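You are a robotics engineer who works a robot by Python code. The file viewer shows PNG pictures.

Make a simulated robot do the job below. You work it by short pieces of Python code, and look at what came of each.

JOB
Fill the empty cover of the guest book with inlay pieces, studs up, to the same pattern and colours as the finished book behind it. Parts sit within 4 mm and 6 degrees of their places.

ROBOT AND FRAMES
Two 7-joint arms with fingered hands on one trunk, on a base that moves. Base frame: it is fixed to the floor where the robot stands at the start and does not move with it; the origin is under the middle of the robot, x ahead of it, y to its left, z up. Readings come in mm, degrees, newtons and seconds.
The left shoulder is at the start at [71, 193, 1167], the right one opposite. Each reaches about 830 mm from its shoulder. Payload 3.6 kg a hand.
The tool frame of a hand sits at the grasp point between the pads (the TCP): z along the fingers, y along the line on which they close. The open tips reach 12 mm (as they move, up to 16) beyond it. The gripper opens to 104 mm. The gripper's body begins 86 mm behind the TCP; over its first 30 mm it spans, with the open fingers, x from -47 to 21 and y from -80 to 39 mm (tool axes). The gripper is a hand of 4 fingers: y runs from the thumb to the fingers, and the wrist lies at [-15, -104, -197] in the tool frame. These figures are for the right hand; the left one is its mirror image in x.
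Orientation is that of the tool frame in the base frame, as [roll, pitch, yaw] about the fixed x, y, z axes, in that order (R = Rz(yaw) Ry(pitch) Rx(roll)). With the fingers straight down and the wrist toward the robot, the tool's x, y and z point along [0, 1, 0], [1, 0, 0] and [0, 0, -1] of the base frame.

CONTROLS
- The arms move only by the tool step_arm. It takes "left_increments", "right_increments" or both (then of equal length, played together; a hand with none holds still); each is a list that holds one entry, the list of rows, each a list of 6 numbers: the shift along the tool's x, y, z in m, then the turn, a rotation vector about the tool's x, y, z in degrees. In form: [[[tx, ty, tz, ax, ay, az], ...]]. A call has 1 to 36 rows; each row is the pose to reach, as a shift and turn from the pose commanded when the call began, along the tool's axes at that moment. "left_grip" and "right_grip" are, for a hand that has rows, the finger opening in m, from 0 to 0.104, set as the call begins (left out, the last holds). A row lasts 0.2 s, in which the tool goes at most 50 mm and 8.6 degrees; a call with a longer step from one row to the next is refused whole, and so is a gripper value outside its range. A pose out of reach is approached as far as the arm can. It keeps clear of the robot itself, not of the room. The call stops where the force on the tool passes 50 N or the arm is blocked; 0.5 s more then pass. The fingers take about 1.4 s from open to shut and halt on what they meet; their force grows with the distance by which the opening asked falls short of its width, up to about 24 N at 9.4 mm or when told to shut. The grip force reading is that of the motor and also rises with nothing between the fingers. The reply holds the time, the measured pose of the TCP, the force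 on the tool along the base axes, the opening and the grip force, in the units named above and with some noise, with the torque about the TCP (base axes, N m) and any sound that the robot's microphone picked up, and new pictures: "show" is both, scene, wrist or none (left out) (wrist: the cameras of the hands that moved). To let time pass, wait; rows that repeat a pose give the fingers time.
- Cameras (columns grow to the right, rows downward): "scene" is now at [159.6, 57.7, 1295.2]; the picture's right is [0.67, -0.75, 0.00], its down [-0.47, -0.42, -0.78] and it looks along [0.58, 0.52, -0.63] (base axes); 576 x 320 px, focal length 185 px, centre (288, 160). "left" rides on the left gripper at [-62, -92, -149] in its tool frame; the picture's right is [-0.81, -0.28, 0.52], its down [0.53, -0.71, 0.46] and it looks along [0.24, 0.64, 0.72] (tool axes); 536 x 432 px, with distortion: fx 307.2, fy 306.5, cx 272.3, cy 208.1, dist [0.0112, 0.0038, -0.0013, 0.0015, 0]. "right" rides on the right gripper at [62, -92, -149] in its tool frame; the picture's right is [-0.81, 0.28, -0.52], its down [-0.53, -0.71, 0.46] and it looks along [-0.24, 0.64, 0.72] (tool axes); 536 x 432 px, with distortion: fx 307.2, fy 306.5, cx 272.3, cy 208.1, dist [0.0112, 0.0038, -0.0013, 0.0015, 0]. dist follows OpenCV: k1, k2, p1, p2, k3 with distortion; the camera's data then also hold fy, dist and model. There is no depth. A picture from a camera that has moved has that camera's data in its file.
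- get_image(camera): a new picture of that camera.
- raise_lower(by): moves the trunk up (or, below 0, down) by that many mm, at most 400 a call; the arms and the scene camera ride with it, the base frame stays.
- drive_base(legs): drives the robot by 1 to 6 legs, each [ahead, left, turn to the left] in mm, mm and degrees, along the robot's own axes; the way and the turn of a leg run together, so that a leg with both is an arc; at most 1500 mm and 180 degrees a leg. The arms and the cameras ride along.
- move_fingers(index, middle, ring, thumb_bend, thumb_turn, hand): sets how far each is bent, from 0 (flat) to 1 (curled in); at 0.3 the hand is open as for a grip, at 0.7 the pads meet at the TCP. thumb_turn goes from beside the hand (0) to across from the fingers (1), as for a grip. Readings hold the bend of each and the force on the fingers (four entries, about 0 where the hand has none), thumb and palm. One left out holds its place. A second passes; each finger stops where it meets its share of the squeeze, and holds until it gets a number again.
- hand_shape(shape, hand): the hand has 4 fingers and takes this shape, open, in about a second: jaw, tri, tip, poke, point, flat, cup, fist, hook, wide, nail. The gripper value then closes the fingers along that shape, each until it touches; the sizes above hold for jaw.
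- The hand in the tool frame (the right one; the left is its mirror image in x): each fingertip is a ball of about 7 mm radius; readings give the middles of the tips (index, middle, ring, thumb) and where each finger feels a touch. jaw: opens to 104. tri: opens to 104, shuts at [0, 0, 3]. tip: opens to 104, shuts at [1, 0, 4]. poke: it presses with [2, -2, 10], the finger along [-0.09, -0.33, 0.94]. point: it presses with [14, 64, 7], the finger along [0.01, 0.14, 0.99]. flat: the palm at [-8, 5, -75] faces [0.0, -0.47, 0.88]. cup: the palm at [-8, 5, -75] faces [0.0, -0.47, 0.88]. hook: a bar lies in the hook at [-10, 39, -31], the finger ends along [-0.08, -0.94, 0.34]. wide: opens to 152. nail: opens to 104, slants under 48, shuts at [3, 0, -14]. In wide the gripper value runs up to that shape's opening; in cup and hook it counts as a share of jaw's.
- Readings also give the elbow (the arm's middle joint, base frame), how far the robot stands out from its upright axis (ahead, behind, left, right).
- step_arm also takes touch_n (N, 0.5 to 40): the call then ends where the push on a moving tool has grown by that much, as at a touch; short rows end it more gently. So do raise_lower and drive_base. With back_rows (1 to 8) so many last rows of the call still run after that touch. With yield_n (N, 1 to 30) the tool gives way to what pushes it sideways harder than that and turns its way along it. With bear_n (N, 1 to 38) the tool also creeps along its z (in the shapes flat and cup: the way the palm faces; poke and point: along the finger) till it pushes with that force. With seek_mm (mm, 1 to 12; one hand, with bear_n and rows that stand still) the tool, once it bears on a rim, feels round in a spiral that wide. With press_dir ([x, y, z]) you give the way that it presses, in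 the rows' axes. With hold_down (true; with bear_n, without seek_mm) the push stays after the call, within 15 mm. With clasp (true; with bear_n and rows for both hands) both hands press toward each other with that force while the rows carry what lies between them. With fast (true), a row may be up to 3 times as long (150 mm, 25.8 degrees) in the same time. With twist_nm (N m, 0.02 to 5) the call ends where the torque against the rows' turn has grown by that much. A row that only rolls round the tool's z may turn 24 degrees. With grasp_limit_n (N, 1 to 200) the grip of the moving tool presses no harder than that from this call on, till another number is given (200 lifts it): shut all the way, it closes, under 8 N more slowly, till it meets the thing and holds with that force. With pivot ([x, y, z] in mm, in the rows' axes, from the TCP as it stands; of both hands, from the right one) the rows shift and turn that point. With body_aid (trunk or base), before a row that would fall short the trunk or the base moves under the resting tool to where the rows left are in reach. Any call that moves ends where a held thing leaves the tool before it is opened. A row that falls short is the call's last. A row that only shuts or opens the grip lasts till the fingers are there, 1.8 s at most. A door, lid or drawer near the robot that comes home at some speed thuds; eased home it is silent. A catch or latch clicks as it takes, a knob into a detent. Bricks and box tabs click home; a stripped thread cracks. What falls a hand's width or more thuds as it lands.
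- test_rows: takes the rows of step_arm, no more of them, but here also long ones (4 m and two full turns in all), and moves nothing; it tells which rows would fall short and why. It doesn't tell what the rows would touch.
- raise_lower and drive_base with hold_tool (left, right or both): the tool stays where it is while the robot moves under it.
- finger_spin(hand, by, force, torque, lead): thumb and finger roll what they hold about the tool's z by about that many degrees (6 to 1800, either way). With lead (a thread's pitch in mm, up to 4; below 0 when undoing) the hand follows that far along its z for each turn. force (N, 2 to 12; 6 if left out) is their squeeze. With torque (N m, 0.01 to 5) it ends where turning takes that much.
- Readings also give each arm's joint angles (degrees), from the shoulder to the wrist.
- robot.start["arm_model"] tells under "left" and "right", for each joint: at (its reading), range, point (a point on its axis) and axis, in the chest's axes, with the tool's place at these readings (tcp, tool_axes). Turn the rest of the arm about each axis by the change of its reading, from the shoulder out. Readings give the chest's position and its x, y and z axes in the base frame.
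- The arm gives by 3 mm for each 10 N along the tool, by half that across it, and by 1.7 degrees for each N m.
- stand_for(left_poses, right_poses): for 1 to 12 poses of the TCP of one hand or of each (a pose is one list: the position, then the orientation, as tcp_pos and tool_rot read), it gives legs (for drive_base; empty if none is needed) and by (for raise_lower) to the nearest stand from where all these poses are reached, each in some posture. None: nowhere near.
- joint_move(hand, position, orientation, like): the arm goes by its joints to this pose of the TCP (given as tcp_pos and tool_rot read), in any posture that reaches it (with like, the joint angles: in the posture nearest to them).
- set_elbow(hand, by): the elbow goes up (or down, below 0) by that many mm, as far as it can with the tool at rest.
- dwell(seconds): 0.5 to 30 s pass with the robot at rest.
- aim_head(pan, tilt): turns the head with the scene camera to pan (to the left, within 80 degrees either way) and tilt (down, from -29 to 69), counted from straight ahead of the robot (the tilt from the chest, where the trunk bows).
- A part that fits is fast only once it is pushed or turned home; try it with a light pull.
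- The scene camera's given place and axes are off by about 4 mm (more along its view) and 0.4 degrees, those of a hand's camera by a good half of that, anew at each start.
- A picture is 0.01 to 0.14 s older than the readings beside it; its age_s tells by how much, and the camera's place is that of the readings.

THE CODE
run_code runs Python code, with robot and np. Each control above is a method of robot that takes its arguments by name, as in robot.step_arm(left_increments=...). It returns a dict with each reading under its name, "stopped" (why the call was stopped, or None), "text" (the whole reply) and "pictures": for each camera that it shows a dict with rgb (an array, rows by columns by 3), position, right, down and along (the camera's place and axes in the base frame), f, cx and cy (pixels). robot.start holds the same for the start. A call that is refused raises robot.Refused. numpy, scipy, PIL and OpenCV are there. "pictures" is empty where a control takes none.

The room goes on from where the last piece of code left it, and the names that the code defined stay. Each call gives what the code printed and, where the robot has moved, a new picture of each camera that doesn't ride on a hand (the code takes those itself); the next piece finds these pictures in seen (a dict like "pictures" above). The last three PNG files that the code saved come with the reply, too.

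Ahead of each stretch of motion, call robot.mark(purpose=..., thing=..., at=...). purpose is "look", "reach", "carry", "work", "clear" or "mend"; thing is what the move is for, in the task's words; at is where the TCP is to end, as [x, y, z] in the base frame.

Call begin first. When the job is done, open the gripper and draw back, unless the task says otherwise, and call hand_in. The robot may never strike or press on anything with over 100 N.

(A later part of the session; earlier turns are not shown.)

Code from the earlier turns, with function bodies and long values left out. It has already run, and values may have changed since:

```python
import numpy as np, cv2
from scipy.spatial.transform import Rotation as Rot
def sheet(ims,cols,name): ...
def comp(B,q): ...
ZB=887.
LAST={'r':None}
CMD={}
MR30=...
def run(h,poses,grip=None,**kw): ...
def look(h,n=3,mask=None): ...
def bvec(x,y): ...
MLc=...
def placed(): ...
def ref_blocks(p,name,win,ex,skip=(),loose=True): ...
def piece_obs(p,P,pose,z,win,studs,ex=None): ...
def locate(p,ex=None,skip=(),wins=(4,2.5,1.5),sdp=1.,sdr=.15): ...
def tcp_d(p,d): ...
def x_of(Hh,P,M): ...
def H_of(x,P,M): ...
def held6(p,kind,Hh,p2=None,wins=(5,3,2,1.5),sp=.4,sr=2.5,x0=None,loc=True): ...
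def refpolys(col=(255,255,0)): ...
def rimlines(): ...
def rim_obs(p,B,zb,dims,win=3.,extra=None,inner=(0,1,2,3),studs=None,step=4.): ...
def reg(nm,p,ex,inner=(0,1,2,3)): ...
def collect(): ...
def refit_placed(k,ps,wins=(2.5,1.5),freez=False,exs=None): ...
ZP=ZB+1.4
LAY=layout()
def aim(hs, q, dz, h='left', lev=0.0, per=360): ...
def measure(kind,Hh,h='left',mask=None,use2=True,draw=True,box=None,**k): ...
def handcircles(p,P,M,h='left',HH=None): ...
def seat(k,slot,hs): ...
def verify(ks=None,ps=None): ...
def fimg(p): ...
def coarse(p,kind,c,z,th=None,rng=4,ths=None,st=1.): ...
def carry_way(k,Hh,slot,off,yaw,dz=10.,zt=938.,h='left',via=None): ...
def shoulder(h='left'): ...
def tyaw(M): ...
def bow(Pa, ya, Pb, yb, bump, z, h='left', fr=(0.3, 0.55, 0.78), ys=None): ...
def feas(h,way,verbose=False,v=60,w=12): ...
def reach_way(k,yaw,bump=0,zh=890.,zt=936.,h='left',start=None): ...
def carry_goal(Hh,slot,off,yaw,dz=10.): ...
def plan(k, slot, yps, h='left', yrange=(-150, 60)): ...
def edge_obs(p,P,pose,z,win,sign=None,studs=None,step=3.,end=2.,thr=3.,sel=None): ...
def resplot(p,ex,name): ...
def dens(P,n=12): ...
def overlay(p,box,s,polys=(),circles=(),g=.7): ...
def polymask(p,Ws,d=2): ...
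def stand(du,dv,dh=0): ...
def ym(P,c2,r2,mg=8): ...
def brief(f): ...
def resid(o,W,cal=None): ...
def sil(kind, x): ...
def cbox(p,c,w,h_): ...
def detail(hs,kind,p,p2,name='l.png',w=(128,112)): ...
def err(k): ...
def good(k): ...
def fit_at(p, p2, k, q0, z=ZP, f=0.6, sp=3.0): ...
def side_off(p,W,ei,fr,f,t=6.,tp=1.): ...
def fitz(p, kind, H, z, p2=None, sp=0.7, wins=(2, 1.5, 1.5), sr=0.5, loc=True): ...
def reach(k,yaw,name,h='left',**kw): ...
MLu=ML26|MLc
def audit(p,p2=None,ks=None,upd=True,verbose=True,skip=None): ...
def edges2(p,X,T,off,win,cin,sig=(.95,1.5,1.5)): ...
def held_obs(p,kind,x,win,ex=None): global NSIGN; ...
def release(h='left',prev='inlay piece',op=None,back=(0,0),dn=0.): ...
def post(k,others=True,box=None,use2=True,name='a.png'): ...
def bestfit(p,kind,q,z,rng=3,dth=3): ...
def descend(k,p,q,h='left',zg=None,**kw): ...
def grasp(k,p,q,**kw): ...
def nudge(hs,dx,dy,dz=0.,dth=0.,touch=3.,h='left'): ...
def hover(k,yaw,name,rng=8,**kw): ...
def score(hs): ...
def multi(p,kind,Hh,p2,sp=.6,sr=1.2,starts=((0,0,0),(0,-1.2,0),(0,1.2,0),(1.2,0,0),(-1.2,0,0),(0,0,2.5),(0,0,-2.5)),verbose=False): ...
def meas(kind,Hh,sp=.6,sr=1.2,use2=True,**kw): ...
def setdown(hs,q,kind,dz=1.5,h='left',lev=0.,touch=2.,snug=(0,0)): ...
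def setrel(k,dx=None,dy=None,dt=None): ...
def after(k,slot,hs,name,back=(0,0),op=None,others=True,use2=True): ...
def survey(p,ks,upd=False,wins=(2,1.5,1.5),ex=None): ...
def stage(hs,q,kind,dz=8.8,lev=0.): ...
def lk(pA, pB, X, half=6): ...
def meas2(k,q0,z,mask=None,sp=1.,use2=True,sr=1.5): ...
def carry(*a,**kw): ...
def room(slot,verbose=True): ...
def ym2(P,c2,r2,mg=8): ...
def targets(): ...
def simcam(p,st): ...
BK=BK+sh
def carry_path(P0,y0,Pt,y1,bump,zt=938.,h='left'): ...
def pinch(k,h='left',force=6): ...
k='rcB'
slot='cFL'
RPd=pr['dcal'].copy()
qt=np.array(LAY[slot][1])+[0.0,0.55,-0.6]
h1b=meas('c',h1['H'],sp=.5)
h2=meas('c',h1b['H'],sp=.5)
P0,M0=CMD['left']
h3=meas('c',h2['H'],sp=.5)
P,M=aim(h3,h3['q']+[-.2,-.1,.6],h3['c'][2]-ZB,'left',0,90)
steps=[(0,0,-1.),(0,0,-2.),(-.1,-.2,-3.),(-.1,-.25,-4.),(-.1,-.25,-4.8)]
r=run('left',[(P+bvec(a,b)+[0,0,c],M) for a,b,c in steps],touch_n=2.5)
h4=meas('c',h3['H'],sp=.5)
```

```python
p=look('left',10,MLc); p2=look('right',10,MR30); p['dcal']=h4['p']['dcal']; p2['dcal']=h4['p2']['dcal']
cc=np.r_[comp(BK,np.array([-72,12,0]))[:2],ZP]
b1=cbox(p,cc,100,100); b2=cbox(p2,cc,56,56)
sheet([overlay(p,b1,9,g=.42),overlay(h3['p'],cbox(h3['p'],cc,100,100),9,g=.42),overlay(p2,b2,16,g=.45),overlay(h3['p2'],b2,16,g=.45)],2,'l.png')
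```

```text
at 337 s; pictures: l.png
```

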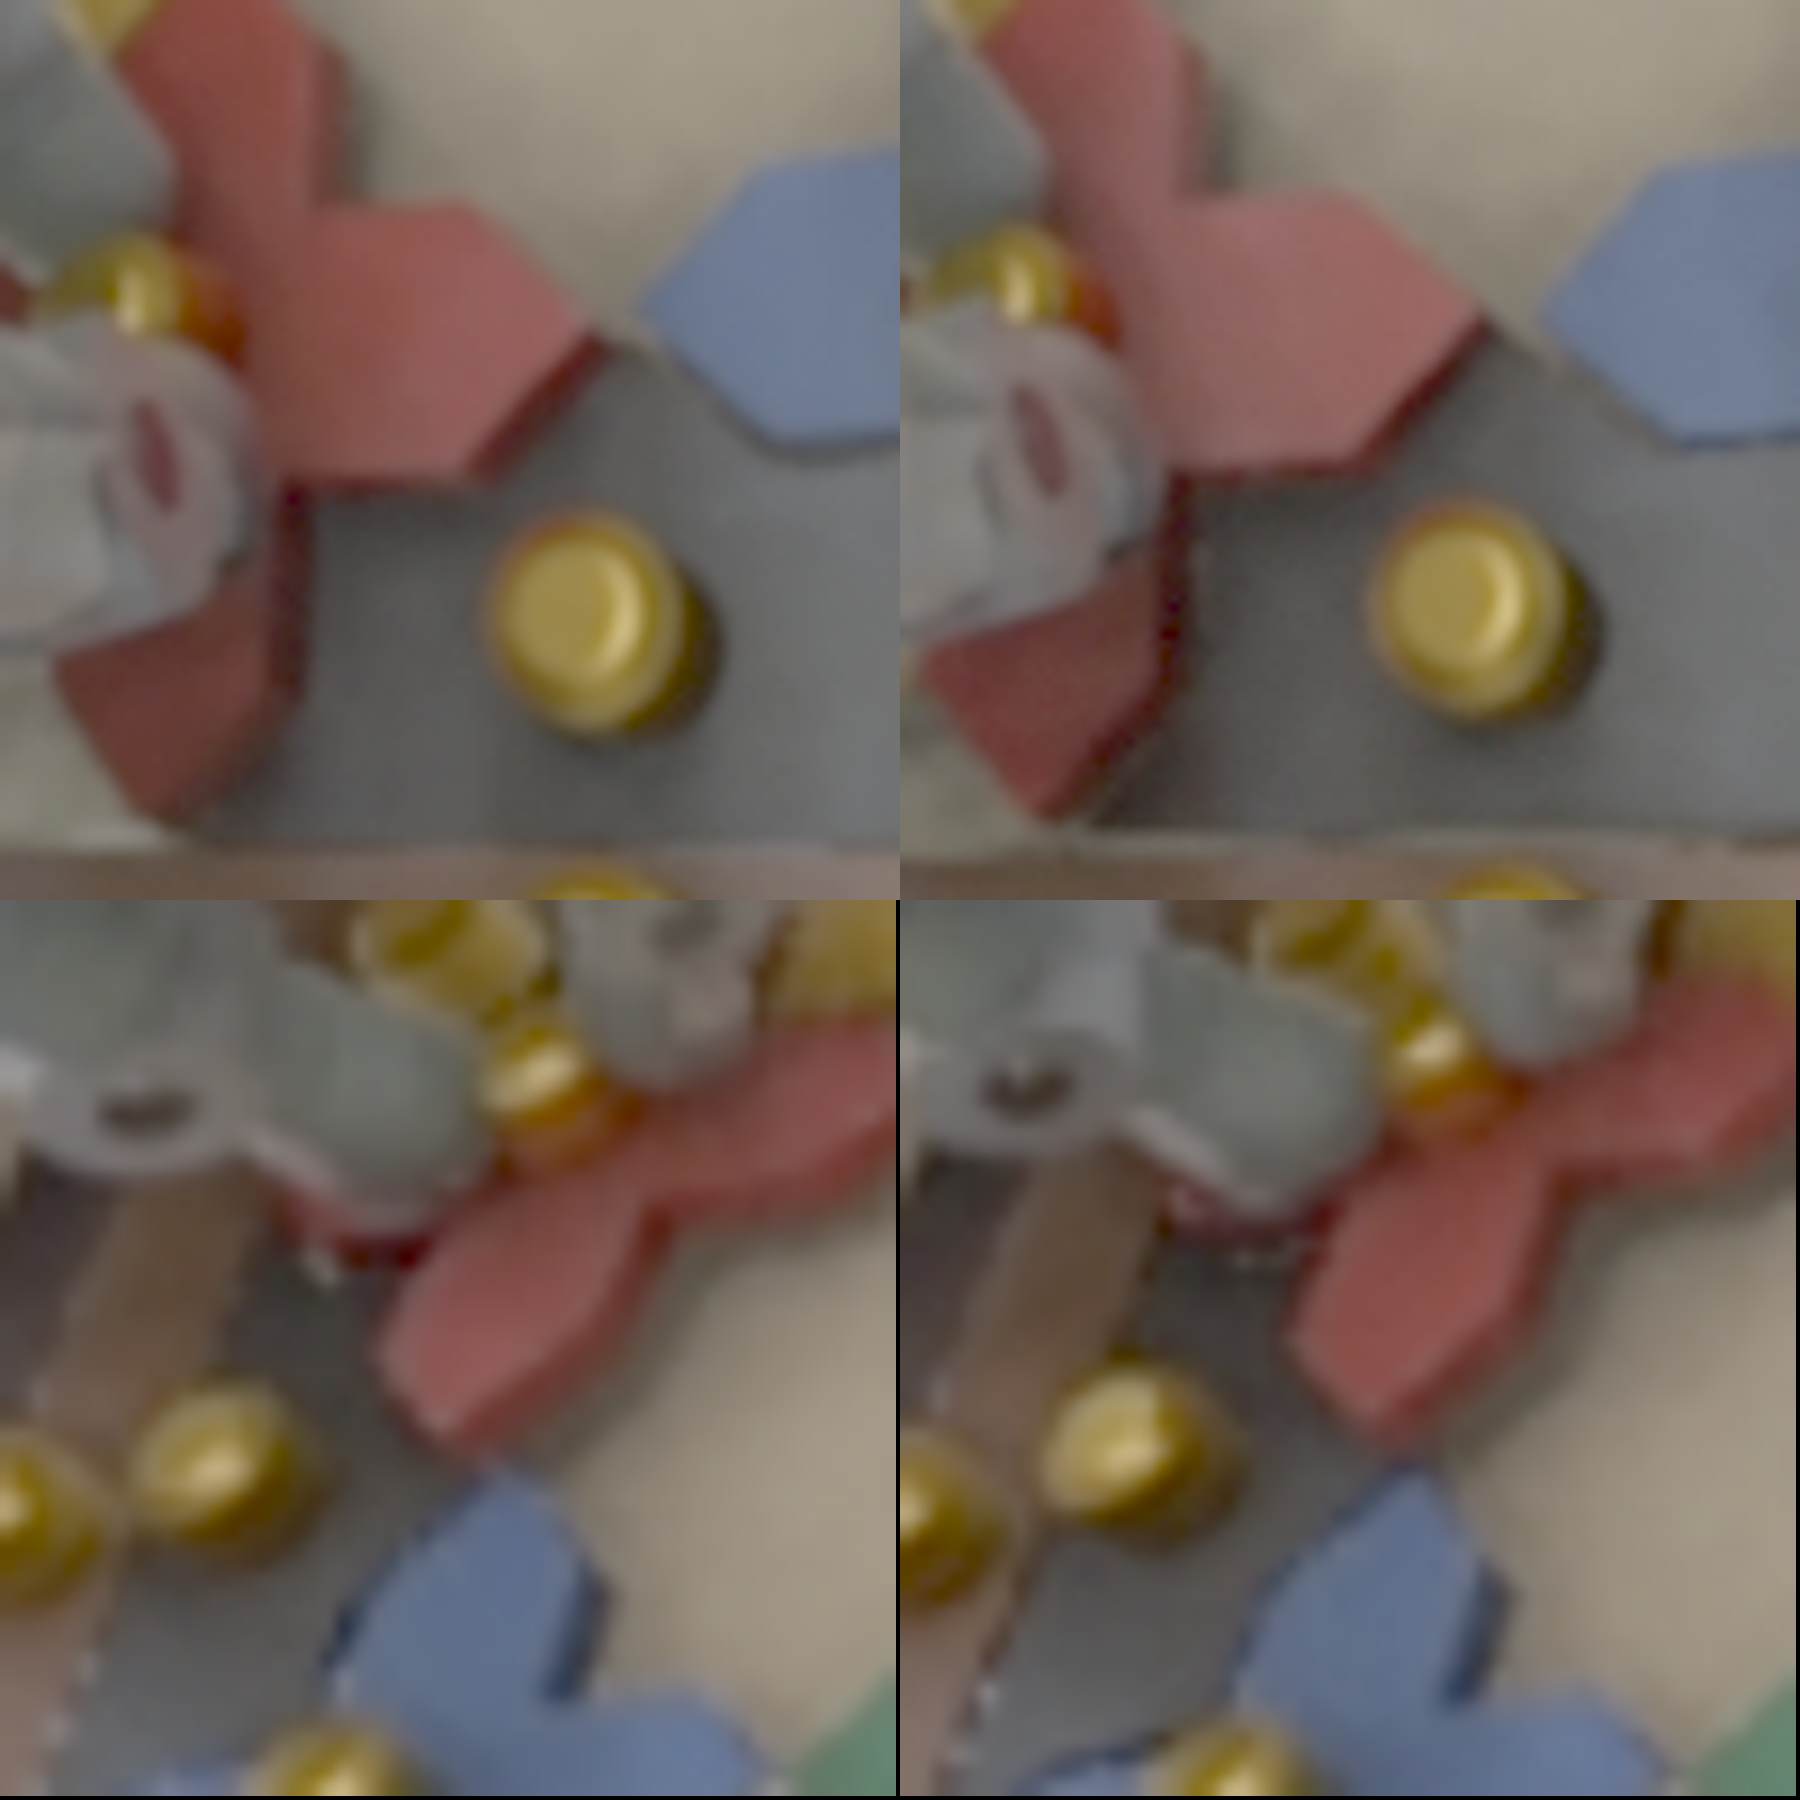

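```python
P,M=aim(h4,h4['q']+[.5,.45,2.6],h4['c'][2]-ZB+.6,'left',0,90)
P0,M0=CMD['left']
r=run('left',[(P0*.5+P*.5+[0,0,.3],Rot.from_rotvec(Rot.from_matrix(M@M0.T).as_rotvec()*.4).as_matrix()@M0),(P,M)],touch_n=3.)
h5=meas('c',h4['H'],sp=.5); print(r['stopped'])
```

```text
left t 337.8  pos [604.08 251.57 906.24] yaw -46.4 err [-0.27  0.65  0.19] [0.13 0.03 0.04] rd [-0.08 -0.17  0.36] F [-0.7, -0.4, -0.1] open 4.1 grip 6.1
   q [87.6, 23.2, -95.1, 120.0, 32.6, -71.8, 64.3] elbow [594.1, 614.7, 1126.8] ff [6.5, 6.6] tips [[-0.9, 8.3, 4.9], [0.7, -14.2, 2.4]]
   >> left joints allow a turn about the tool's z of: [220.0, -110.0]
50.3 held rel [-63.97  33.21  88.92] dz 3.82 tilt(book xy) [-2.4  1.4] sd [0.19 0.11 0.29 0.35 0.57 0.61] n 36 29 rms 0.26 | slip [1.65 0.32 0.62 0.31 1.95 0.46] dcal [-0.24 -0.74  0.17] | in tool [-0.62 -2.63 13.79] | spread [0.03 0.04]
None
at 338 s; pictures: scene, l.png
```

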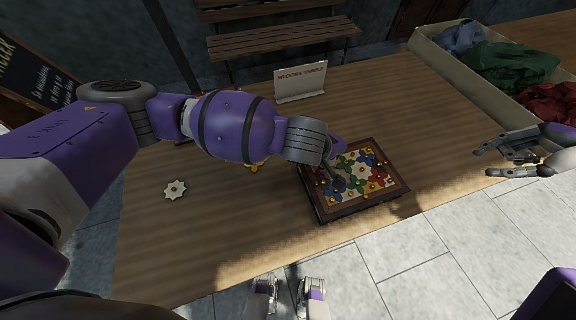

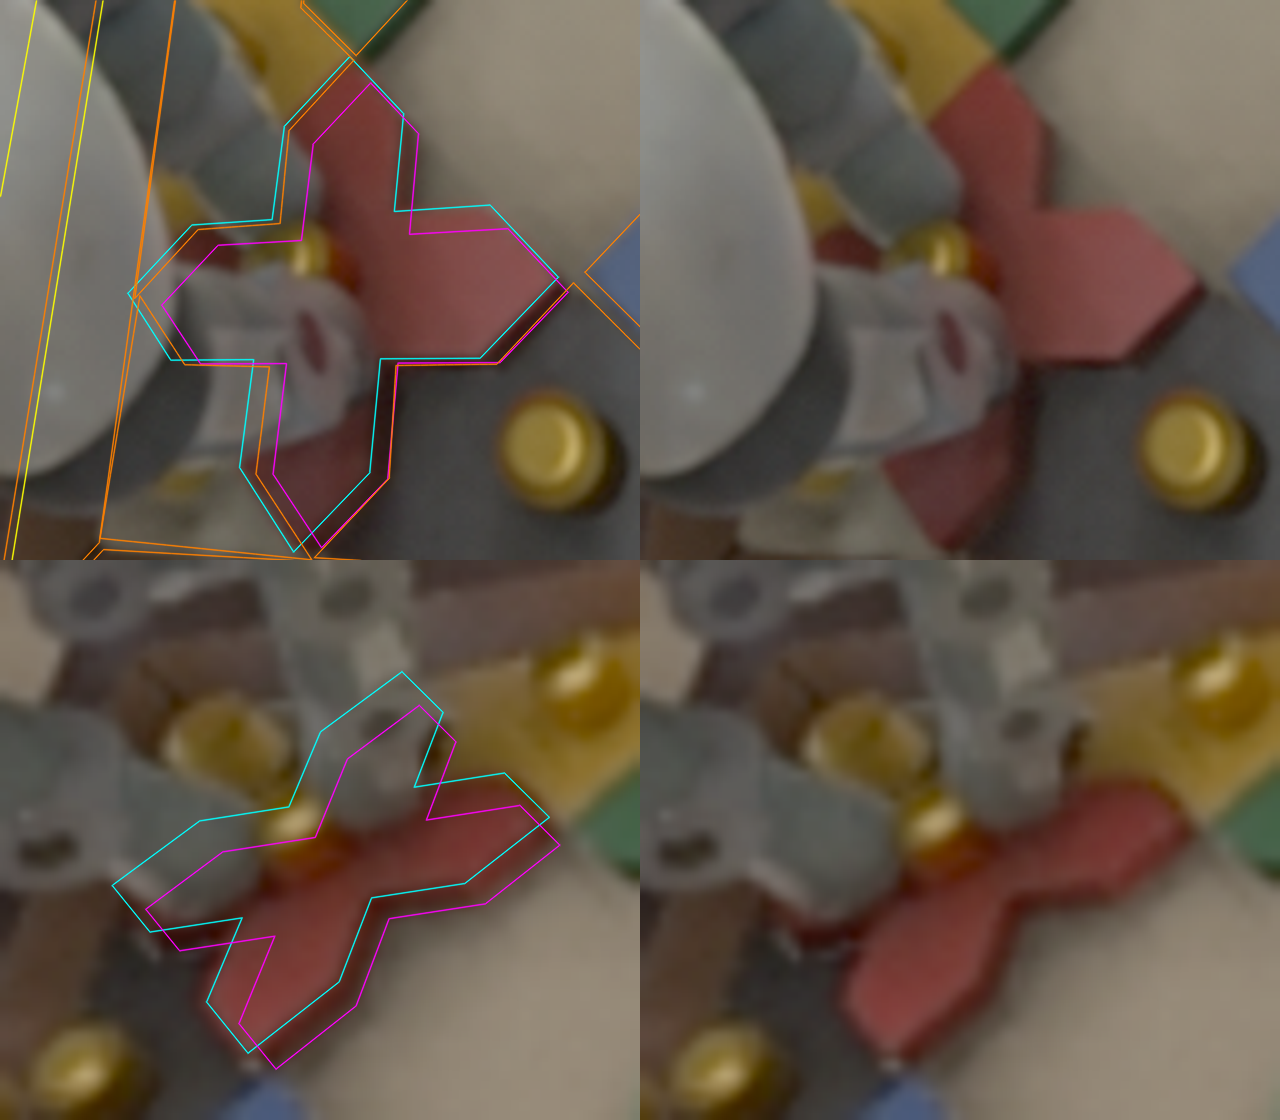

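```python
P,M=aim(h5,h5['q']+[.25,-1.0,.5],h5['c'][2]-ZB,'left',.45,90)
steps=[(0,0,-.1),(0,.1,-.9),(0,.2,-1.6)]
r=run('left',[(P+bvec(a,b)+[0,0,c],M) for a,b,c in steps],touch_n=3.5)
h6=meas('c',h5['H'],sp=.5); print(r['stopped'])
```

```text
left t 338.8  pos [603.26 250.61 905.33] yaw -45.8 err [-0.06 -0.1   0.78] [-0.16  0.    0.04] rd [ 0.34 -1.01  0.57] F [-0.2, -0.5, -0.3] open 4.1 grip 6.2
   q [86.9, 23.0, -95.5, 120.8, 30.0, -72.6, 65.6] elbow [593.5, 617.5, 1120.5] ff [6.5, 6.5] tips [[-0.9, 8.3, 4.9], [0.7, -14.2, 2.4]]
   >> left joints allow a turn about the tool's z of: [220.0, -110.0]
53.7 held rel [-63.16  32.58  89.12] dz 2.94 tilt(book xy) [0.1  1.32] sd [0.2  0.11 0.29 0.35 0.59 0.62] n 36 28 rms 0.26 | slip [ 0.    1.25 -0.27  0.1   1.66  0.37] dcal [ 0.09 -0.59  0.27] | in tool [-0.39 -2.59 13.53] | spread [0.03 0.05]
None
at 339 s; pictures: scene, l.png
```

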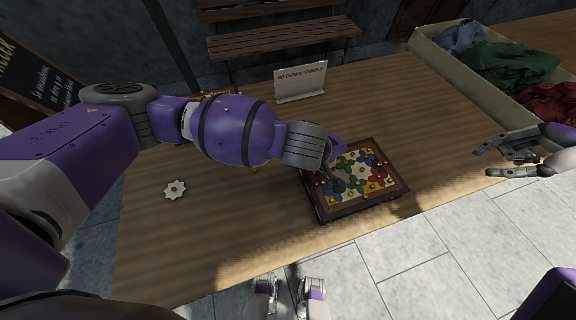

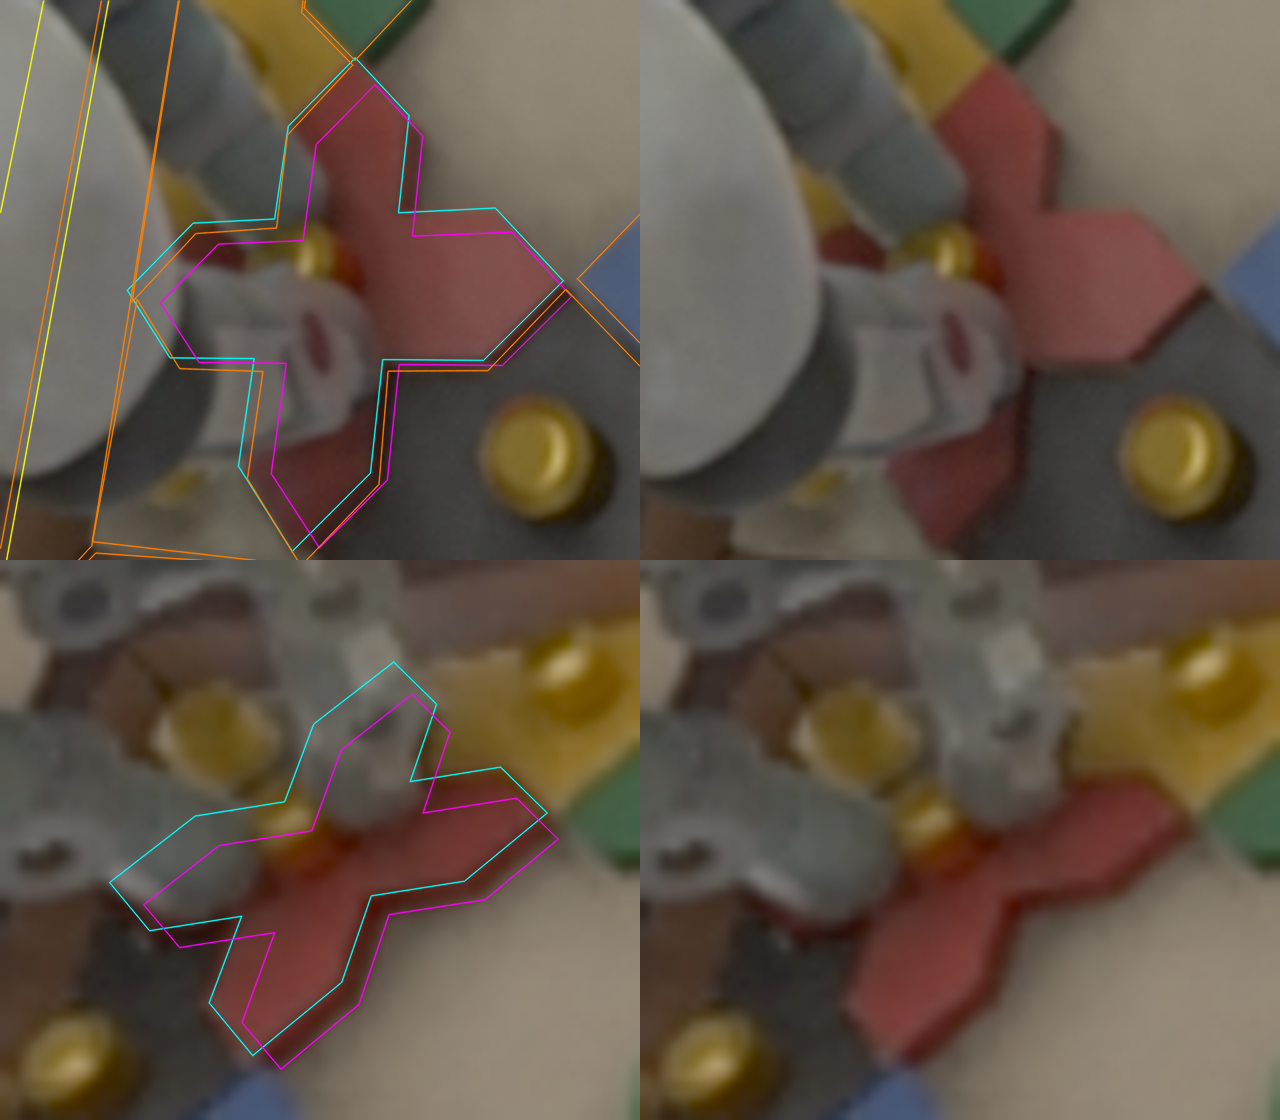

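```python
r=nudge(h6,-.4,-.4,-1.0,0,touch=3.5)
print(r['stopped'],r['left_force'])
pa,pb=after(k,slot,h6,'red cross inlay piece')
```

```text
left t 339.3  pos [603.83 250.94 903.97] yaw -45.8 err [ 1.03 -0.01  0.23] [-0.09 -0.03  0.06] rd [-0.13  0.06  0.13] F [-1.4, -0.1, -0.3] open 4.1 grip 6.6
   q [86.8, 23.1, -95.5, 120.7, 29.8, -72.5, 65.6] elbow [592.5, 616.0, 1119.8] ff [6.5, 6.5] tips [[-0.9, 8.3, 4.9], [0.7, -14.2, 2.4]]
   >> left joints allow a turn about the tool's z of: [220.0, -110.0]
None [-1.4, -0.1, -0.3]
left t 341.5  pos [602.89 251.54 924.72] yaw -45.8 err [-0.17  0.6  -0.08] [-0.16 -0.11  0.05] rd [0.41 0.16 0.48] F [-0.7, -0.3, -0.3] open 18.9 grip 0.0
   q [88.6, 23.1, -93.5, 122.6, 32.7, -74.8, 65.3] elbow [596.6, 616.6, 1133.4] ff [0.1, 0.1] tips [[0.2, 16.6, 4.3], [0.6, -16.8, 3.6]]
   >> left joints allow a turn about the tool's z of: [220.0, -110.0]
coarse shift [0. 0. 0.]
   cFL err [-0.16  0.23 -1.34] sd [0.08 0.09 0.22] dz -0.5 [42, 54] moved [-0.45 -0.02 -0.46]
   qFL err [-0.66  0.88  0.62] sd [0.34 0.16 0.65] dz -0.3 [14, 9] moved [-0.81  0.28  2.52]
   hFL err [ 1.02  0.8  -0.18] sd [0.12 0.12 0.32] dz -0.0 [27, 44] moved [  1.17  -0.05 359.62]
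   hL err [-0.77  0.79 -0.27] sd [0.08 0.06 0.16] dz -0.4 [50, 46] moved [-0.52 -0.26 -0.27]
at 342 s; pictures: scene, a.png
```

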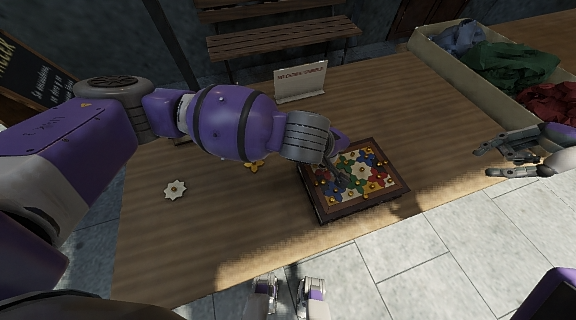

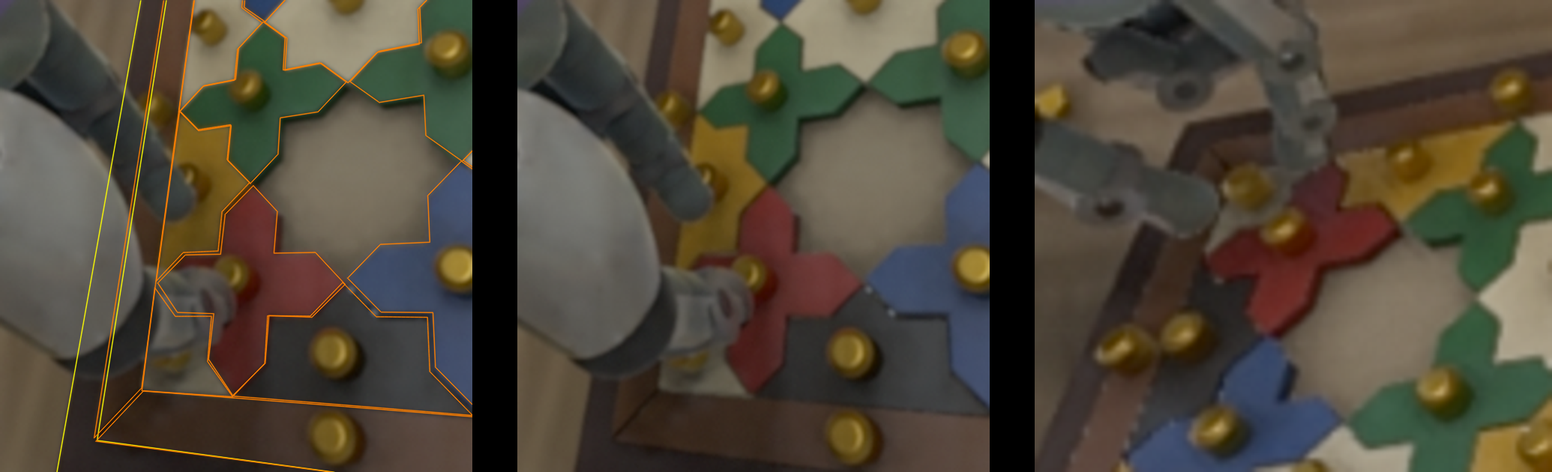

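```python
ks=['rcB','bcB','gcA','gcB']
pl=look('left',8,MLu); locate(pl,None); s1=survey(pl,ks)
pr=look('right',8,MR30); pr['dcal']=RPd.copy(); locate(pr,None); s2=survey(pr,ks)
plan('wsB','sL',[-75,-60,-45,-30],yrange=(-110,5))
```

```text
cFL err [-0.16  0.37 -1.07] was [-0.16  0.23 -1.34] sd [0.09 0.09 0.23] n 36 rms 0.35
   cNL err [ 0.3  -0.45 -0.98] was [ 0.77 -0.22 -0.1 ] sd [0.06 0.07 0.16] n 56 rms 0.67
   cNM err [ 0.3  -0.5   0.26] was [ 0.47 -0.39  0.2 ] sd [0.07 0.07 0.17] n 64 rms 0.43
   cFM err [ 0.53  0.44 -0.37] was [0.46 0.65 0.  ] sd [0.09 0.08 0.21] n 60 rms 0.28
   cFL err [ 0.5   0.08 -1.39] was [-0.16  0.23 -1.34] sd [0.16 0.18 0.4 ] n 56 rms 0.43
   cNL err [ 0.75 -0.24 -0.69] was [ 0.77 -0.22 -0.1 ] sd [0.13 0.15 0.34] n 55 rms 0.37
   cNM err [ 0.46 -0.37  0.31] was [ 0.47 -0.39  0.2 ] sd [0.13 0.14 0.32] n 56 rms 0.25
   cFM err [0.51 0.36 0.13] was [0.46 0.65 0.  ] sd [0.15 0.16 0.38] n 59 rms 0.28
wsB pick -75 bump 0 -> sL [(-108, 0), (-63, 0), (-18, 45)]
wsB pick -60 bump 0 -> sL [(-93, 0), (-48, 45), (-3, 90)]
wsB pick -45 bump 45 -> sL [(-78, 45), (-33, 90)]
wsB pick -30 bump 45 -> sL [(-108, 45), (-63, 90), (-18, 140)]
at 342 s; pictures: scene
```

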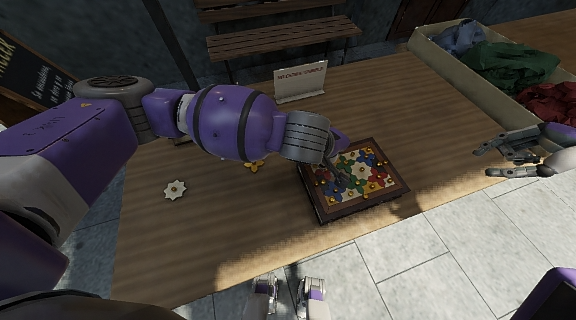

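```python
for j,v in dict(rcB=(.05,.25,-1.2),bcB=(.55,-.33,-.7),gcA=(.38,-.44,.28),gcB=(.52,.42,-.15)).items(): setrel(j,*v)
k='wsB'; slot='sL'
qs=room('sL')
plan('wsB','sL',[-72],yrange=(-110,5))
p,q=hover(k,-73,'white star inlay piece')
```

```text
sL best offset [ 0.53 -0.38 -0.06] gaps [-0.14 -0.09  0.08  0.18  0.31  0.6   1.46]
wsB pick -72 bump 0 -> sL [(-105, 0), (-60, 45), (-15, 45)]
bump 0
left t 344.6  pos [577.48 682.22 890.8 ] yaw -56.3 err [1.69 0.68 0.8 ] [-0.12 -0.2  -0.03] rd [ 0.12 -0.02 -0.3 ] F [-0.4, 0.2, 0.1] open 24.5 grip 0.0
   q [89.9, 103.0, -104.9, 120.9, 110.3, -28.3, -55.0] elbow [308.2, 866.3, 1250.2] ff [0.1, 0.0] tips [[0.5, 19.7, 3.1], [0.2, -20.6, 2.4]]
   >> left joints allow a turn about the tool's z of: [180.0, -10.0]
wsB at [575.65 682.45   4.91] shift [ 0.58  0.19 -0.1 ] 0.2901340401114027
at 345 s; pictures: scene, l.png
```

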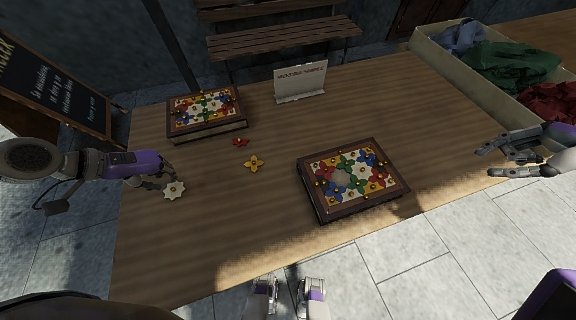

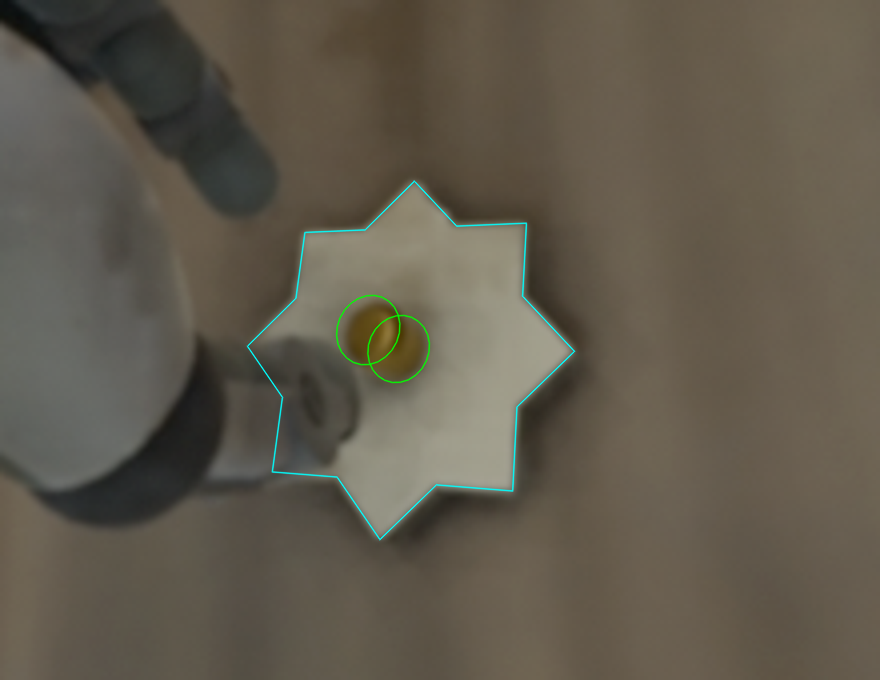

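```python
Hh=grasp(k,p,q)
```

```text
left t 345.7  pos [576.13 681.   858.34] yaw -56.3 err [ 0.23 -0.54  0.84] [-0.07 -0.12  0.02] rd [ 0.27 -0.    0.56] F [-0.1, 0.6, 0.7] open 24.4 grip 0.0
   q [88.0, 99.1, -109.0, 117.5, 112.5, -22.7, -59.3] elbow [328.0, 867.7, 1241.9] ff [0.3, 0.1] tips [[0.5, 19.7, 3.1], [0.2, -20.6, 2.4]]
   >> left joints allow a turn about the tool's z of: [190.0, 0.0]
stud in tool [-0.09 -1.2  12.96] shift [-0.23 -0.52  0.33] 0.20834866936783036
left t 347.2  pos [576.22 680.85 858.72] yaw -56.3 err [ 0.26 -0.56  1.  ] [-0.05 -0.1   0.01] rd [ 0.28 -0.05  0.58] F [0.4, 0.5, 1.3] open 6.4 grip 6.4
   q [88.0, 99.1, -109.0, 117.5, 112.4, -22.7, -59.2] elbow [328.0, 866.3, 1242.9] ff [5.8, 5.6] tips [[-2.0, 8.7, 4.9], [0.7, -13.5, 3.1]]
   >> left joints allow a turn about the tool's z of: [190.0, 0.0]
gripped: moved [-0.38  0.21 -0.99] in tool [-0.27 -1.77 13.33] rms 0.34 touch [[-2.9, 5.3, 5.1], [-0.9, -8.1, 4.1]]
at 347 s; pictures: scene, s.png
```

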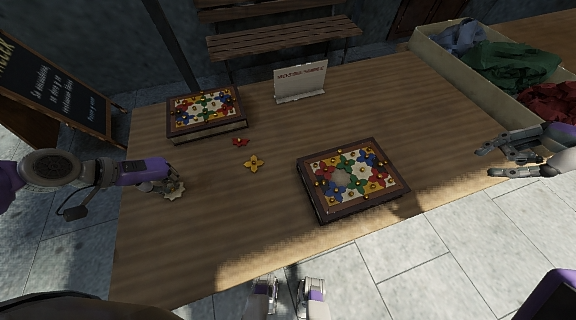

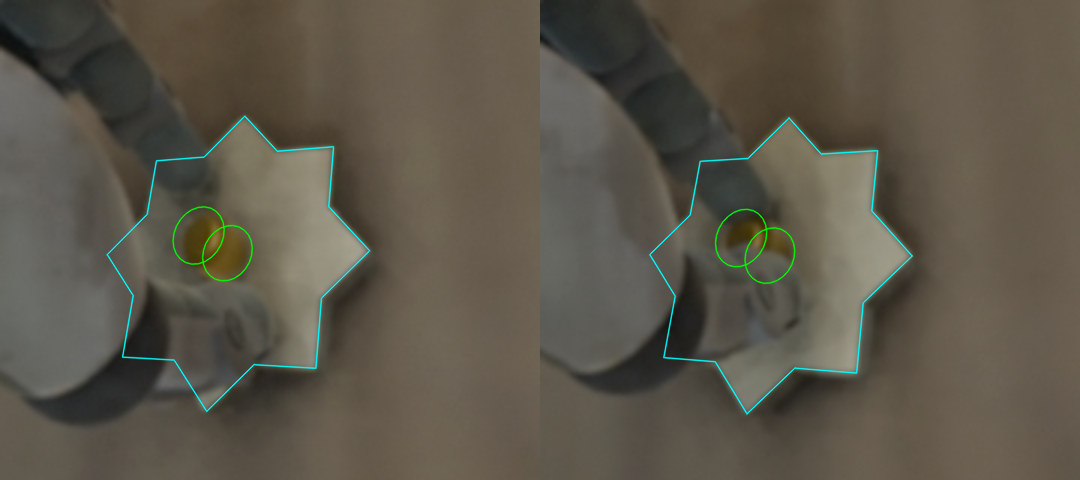

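```python
carry(k,Hh,slot,(.4,-.2,-.1),-60,'white star inlay piece',dz=11)
h1=meas('s',Hh,sp=.8)
```

```text
turn -73 -> -61 bump 45
left t 350.9  pos [579.91 210.58 909.93] yaw -44.2 err [-1.08 -0.77 -2.85] [ 0.18  0.09 -0.31] rd [-0.01 -0.28  0.27] F [-0.1, 0.0, -0.2] open 6.1 grip 5.8
   q [85.4, 14.8, -94.4, 118.2, 29.3, -78.3, 69.8] elbow [592.6, 570.2, 1110.9] ff [5.8, 5.7] tips [[-1.2, 8.6, 3.9], [0.7, -13.5, 3.1]]
   >> left joints allow a turn about the tool's z of: [220.0, -110.0]
68.7 held rel [-31.3   -1.57  89.2 ] dz 8.76 tilt(book xy) [ 0.92 -2.47] sd [0.17 0.11 0.27 0.32 0.52 0.55] n 39 38 rms 0.28 | slip [-0.17 -0.45  0.29 -2.94 -0.58 -2.06] dcal [-0.19 -0.51 -0.6 ] | in tool [-0.52 -1.8  13.04] | spread [0.03 0.01]
at 351 s; pictures: scene, l.png
```

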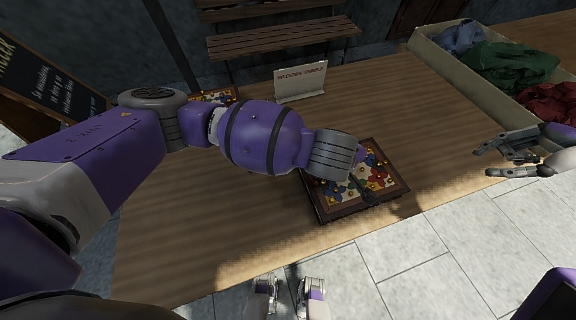

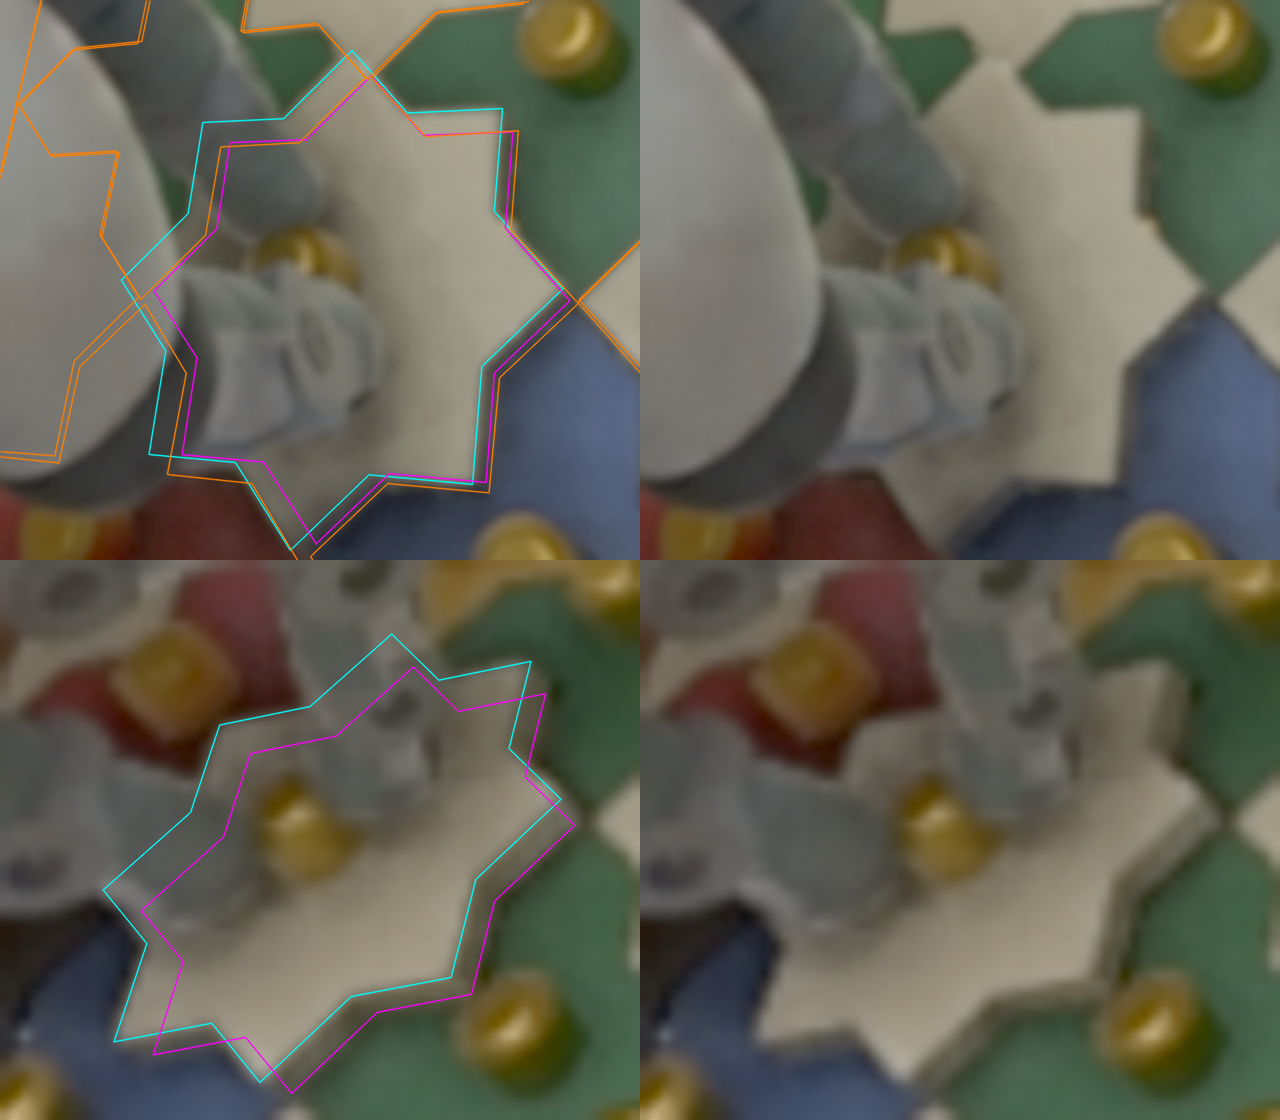

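```python
print(h1['P'],CMD['left'][0], h1['p']['r']['left_tcp_pos'],h1['p']['r']['left_joint angles'],h1['p']['r']['left_force'])
am=robot.start['arm_model']['left']
try:
    for j in am['joints']: print(j['range'])
except Exception as e: print(am)
print(h1['p']['r']['chest position'],LAST['r']['chest position'])
print(LAST['r']['text'][-600:])
```

```text
[579.98 210.8  910.81] [580.35 210.89 911.07] [579.9, 210.3, 910.2] [85.4, 14.8, -94.4, 118.2, 29.3, -78.3, 69.8] [-0.1, 0.0, -0.2]
{'at': [9.83, 76.17, 56.45, 124.87, 83.73, -94.64, 23.12], 'range': [[-66.0, 170.0], [-23.0, 147.0], [-147.0, 147.0], [2.0, 144.0], [-164.0, 164.0], [-115.0, 115.0], [-172.0, 172.0]], 'point': [[20.0, 124.6, 0.0], [20.0, 192.6, 0.0], [23.8, 283.5, -22.0], [44.6, 501.4, -47.5], [80.9, 491.8, 41.6], [141.6, 415.1, 211.3], [191.6, 415.1, 188.2]], 'axis': [[0.0, -1.0, 0.0], [0.9853, 0.0, 0.1707], [-0.0408, -0.971, 0.2355], [0.9128, -0.1321, -0.3865], [-0.3101, 0.3918, -0.8662], [-0.1646, -0.9195, -0.357], [-0.9082, 0.0001, 0.4186]], 'slides': [False, False, False, False, False, False, False], 'tcp': [327.0, 400.1, 86.9], 'tool_axes': [[0.0002, 1.0, 0.0003], [0.8808, -0.0004, 0.4734], [0.4734, 0.0002, -0.8808]]}
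[268.0, 367.7, 1251.0] [268.0, 367.7, 1251.0]
inger forces: [0.0, 0.0, 0.0, 0.0, 0.1, 0.0]
right_fingertips: [[0.0, 19.9, 4.0], [-9.2, -3.6, -46.9], [-24.1, -7.2, -56.1], [-0.2, -21.4, 3.0]]
right_joint angles: [162.1, 125.1, -129.3, 115.7, -69.9, 69.6, -172.1]
right_elbow: [146.0, -80.6, 1105.8]
left joints allow a turn about the tool's z of: [220.0, -110.0]
trunk travel left (down, up): [-470.0, 66.0]
robot x, y, heading: [236.5, 371.9, -7.3]
stands out: [413.0, 260.0, 303.0, 582.0]
chest position: [268.0, 367.7, 1251.0]
chest axes: [[0.9298, -0.1159, -0.3494], [0.1237, 0.9923, 0.0], [0.3467, -0.0432, 0.937]]
head pan, tilt: [5.1, 59.9]
at 351 s; pictures: none, as the robot has not moved
```

```python
qt=np.array(LAY[slot][1])+[.45,-.25,-.1]
P,M=aim(h1,qt,8.5,'left',.8,45)
P0,M0=CMD['left']
r=run('left',[(P0*.5+P*.5+[0,0,.15],Rot.from_rotvec(Rot.from_matrix(M@M0.T).as_rotvec()*.6).as_matrix()@M0),(P,M)],touch_n=2.5)
h2=meas('s',h1['H'],sp=.5); print(r['stopped'],qt)
```

```text
left t 351.8  pos [581.53 211.5  910.93] yaw -43.4 err [-0.33  0.42  0.19] [ 0.04 -0.04 -0.05] rd [-0.03 -0.3  -0.03] F [0.1, 0.5, -0.6] open 6.1 grip 5.7
   q [85.9, 13.8, -93.7, 116.7, 32.0, -79.4, 69.2] elbow [594.7, 566.2, 1112.5] ff [5.9, 5.4] tips [[-1.2, 8.6, 3.9], [0.7, -13.5, 3.1]]
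   >> left joints allow a turn about the tool's z of: [220.0, -110.0]
69.7 held rel [-31.4    0.13  90.29] dz 8.42 tilt(book xy) [ 0.99 -1.42] sd [0.16 0.11 0.26 0.33 0.53 0.57] n 38 37 rms 0.19 | slip [ 0.23 -1.24  0.3  -1.2   0.21 -0.4 ] dcal [ 0.39 -0.79  0.44] | in tool [-0.26 -1.67 13.33] | spread [0.03 0.03]
None [-31.48  -0.25  -0.1 ]
at 352 s; pictures: scene, l.png
```

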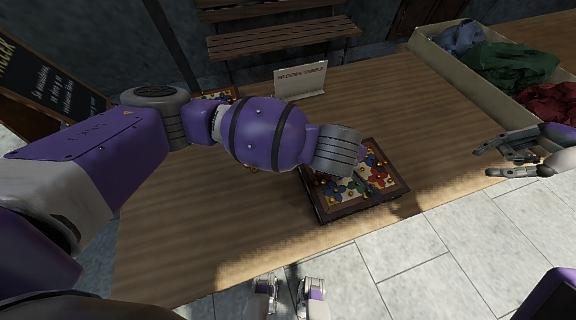

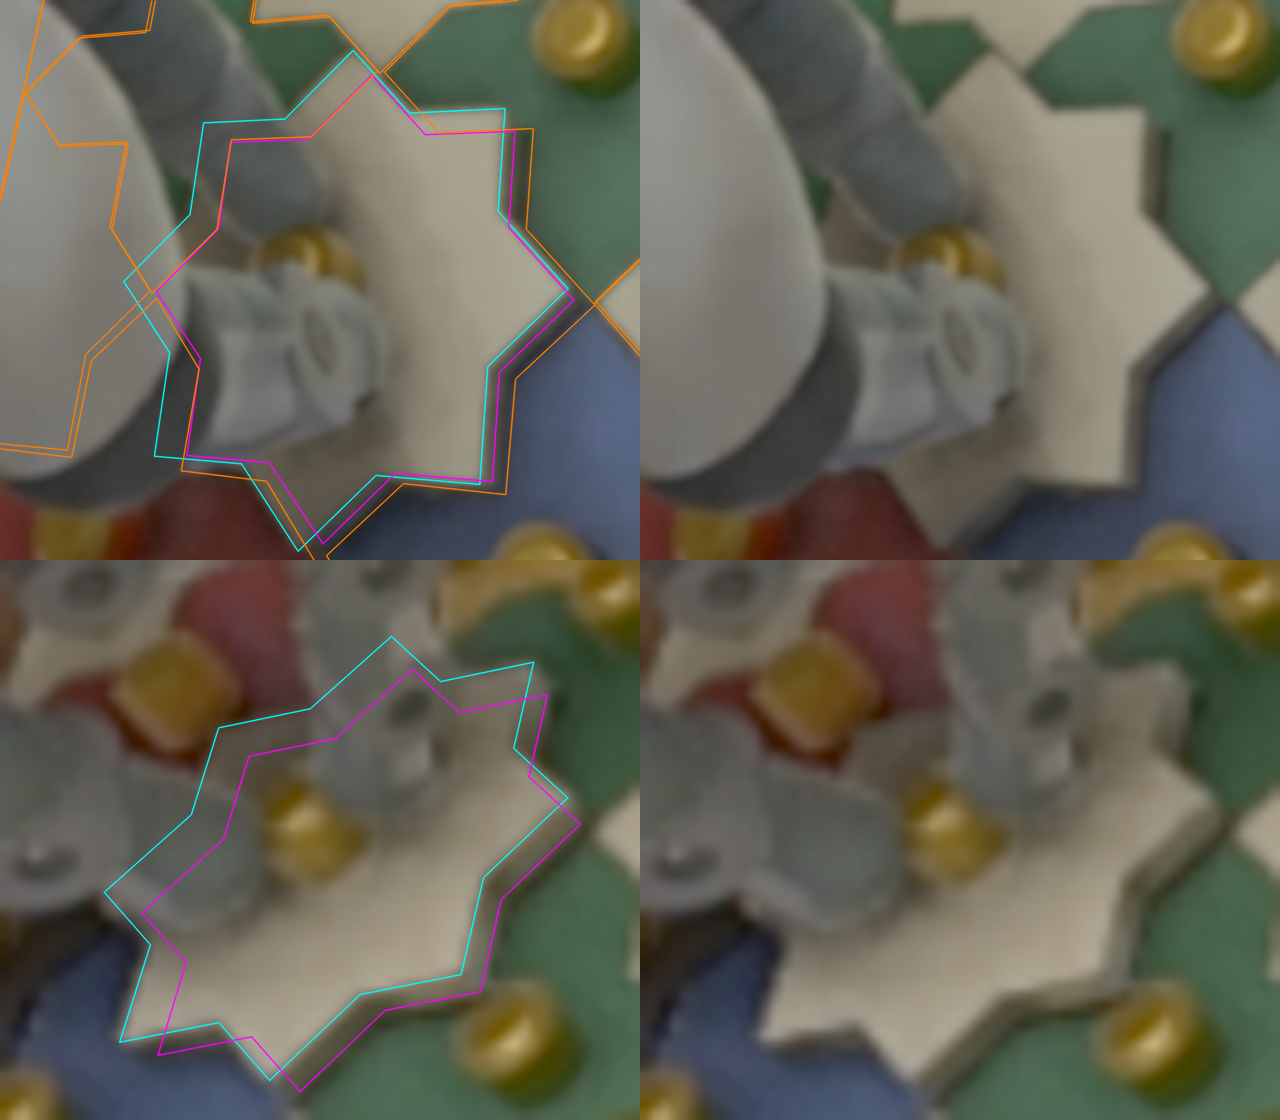

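```python
P,M=aim(h2,qt+[0,.05,0],8.0,'left',.6,45)
steps=[0,-1.2,-2.6,-4.0,-5.1,-5.8]
r=run('left',[(P+[0,0,c],M) for c in steps],touch_n=2.5)
h3=meas('s',h2['H'],sp=.5); print(r['stopped'])
```

```text
left t 353.4  pos [581.54 211.32 904.88] yaw -44.0 err [-0.08  0.31  0.35] [-0.04 -0.21 -0.21] rd [-0.44  0.28 -0.18] F [0.0, 0.2, 0.3] open 6.1 grip 6.2
   q [85.5, 13.7, -93.8, 115.6, 32.7, -78.5, 68.1] elbow [596.0, 569.1, 1111.2] ff [5.7, 5.3] tips [[-1.2, 8.6, 3.9], [0.7, -13.5, 3.1]]
   >> left joints allow a turn about the tool's z of: [210.0, -110.0]
68.6 held rel [-31.44   0.43  89.82] dz 2.55 tilt(book xy) [ 0.5  -0.77] sd [0.16 0.11 0.28 0.31 0.53 0.57] n 39 34 rms 0.15 | slip [ 0.07 -0.01 -0.02 -0.08 -0.03 -0.03] dcal [-0.14 -0.94  0.57] | in tool [-0.19 -1.67 13.31] | spread [0.03 0.03]
None
at 353 s; pictures: scene, l.png
```

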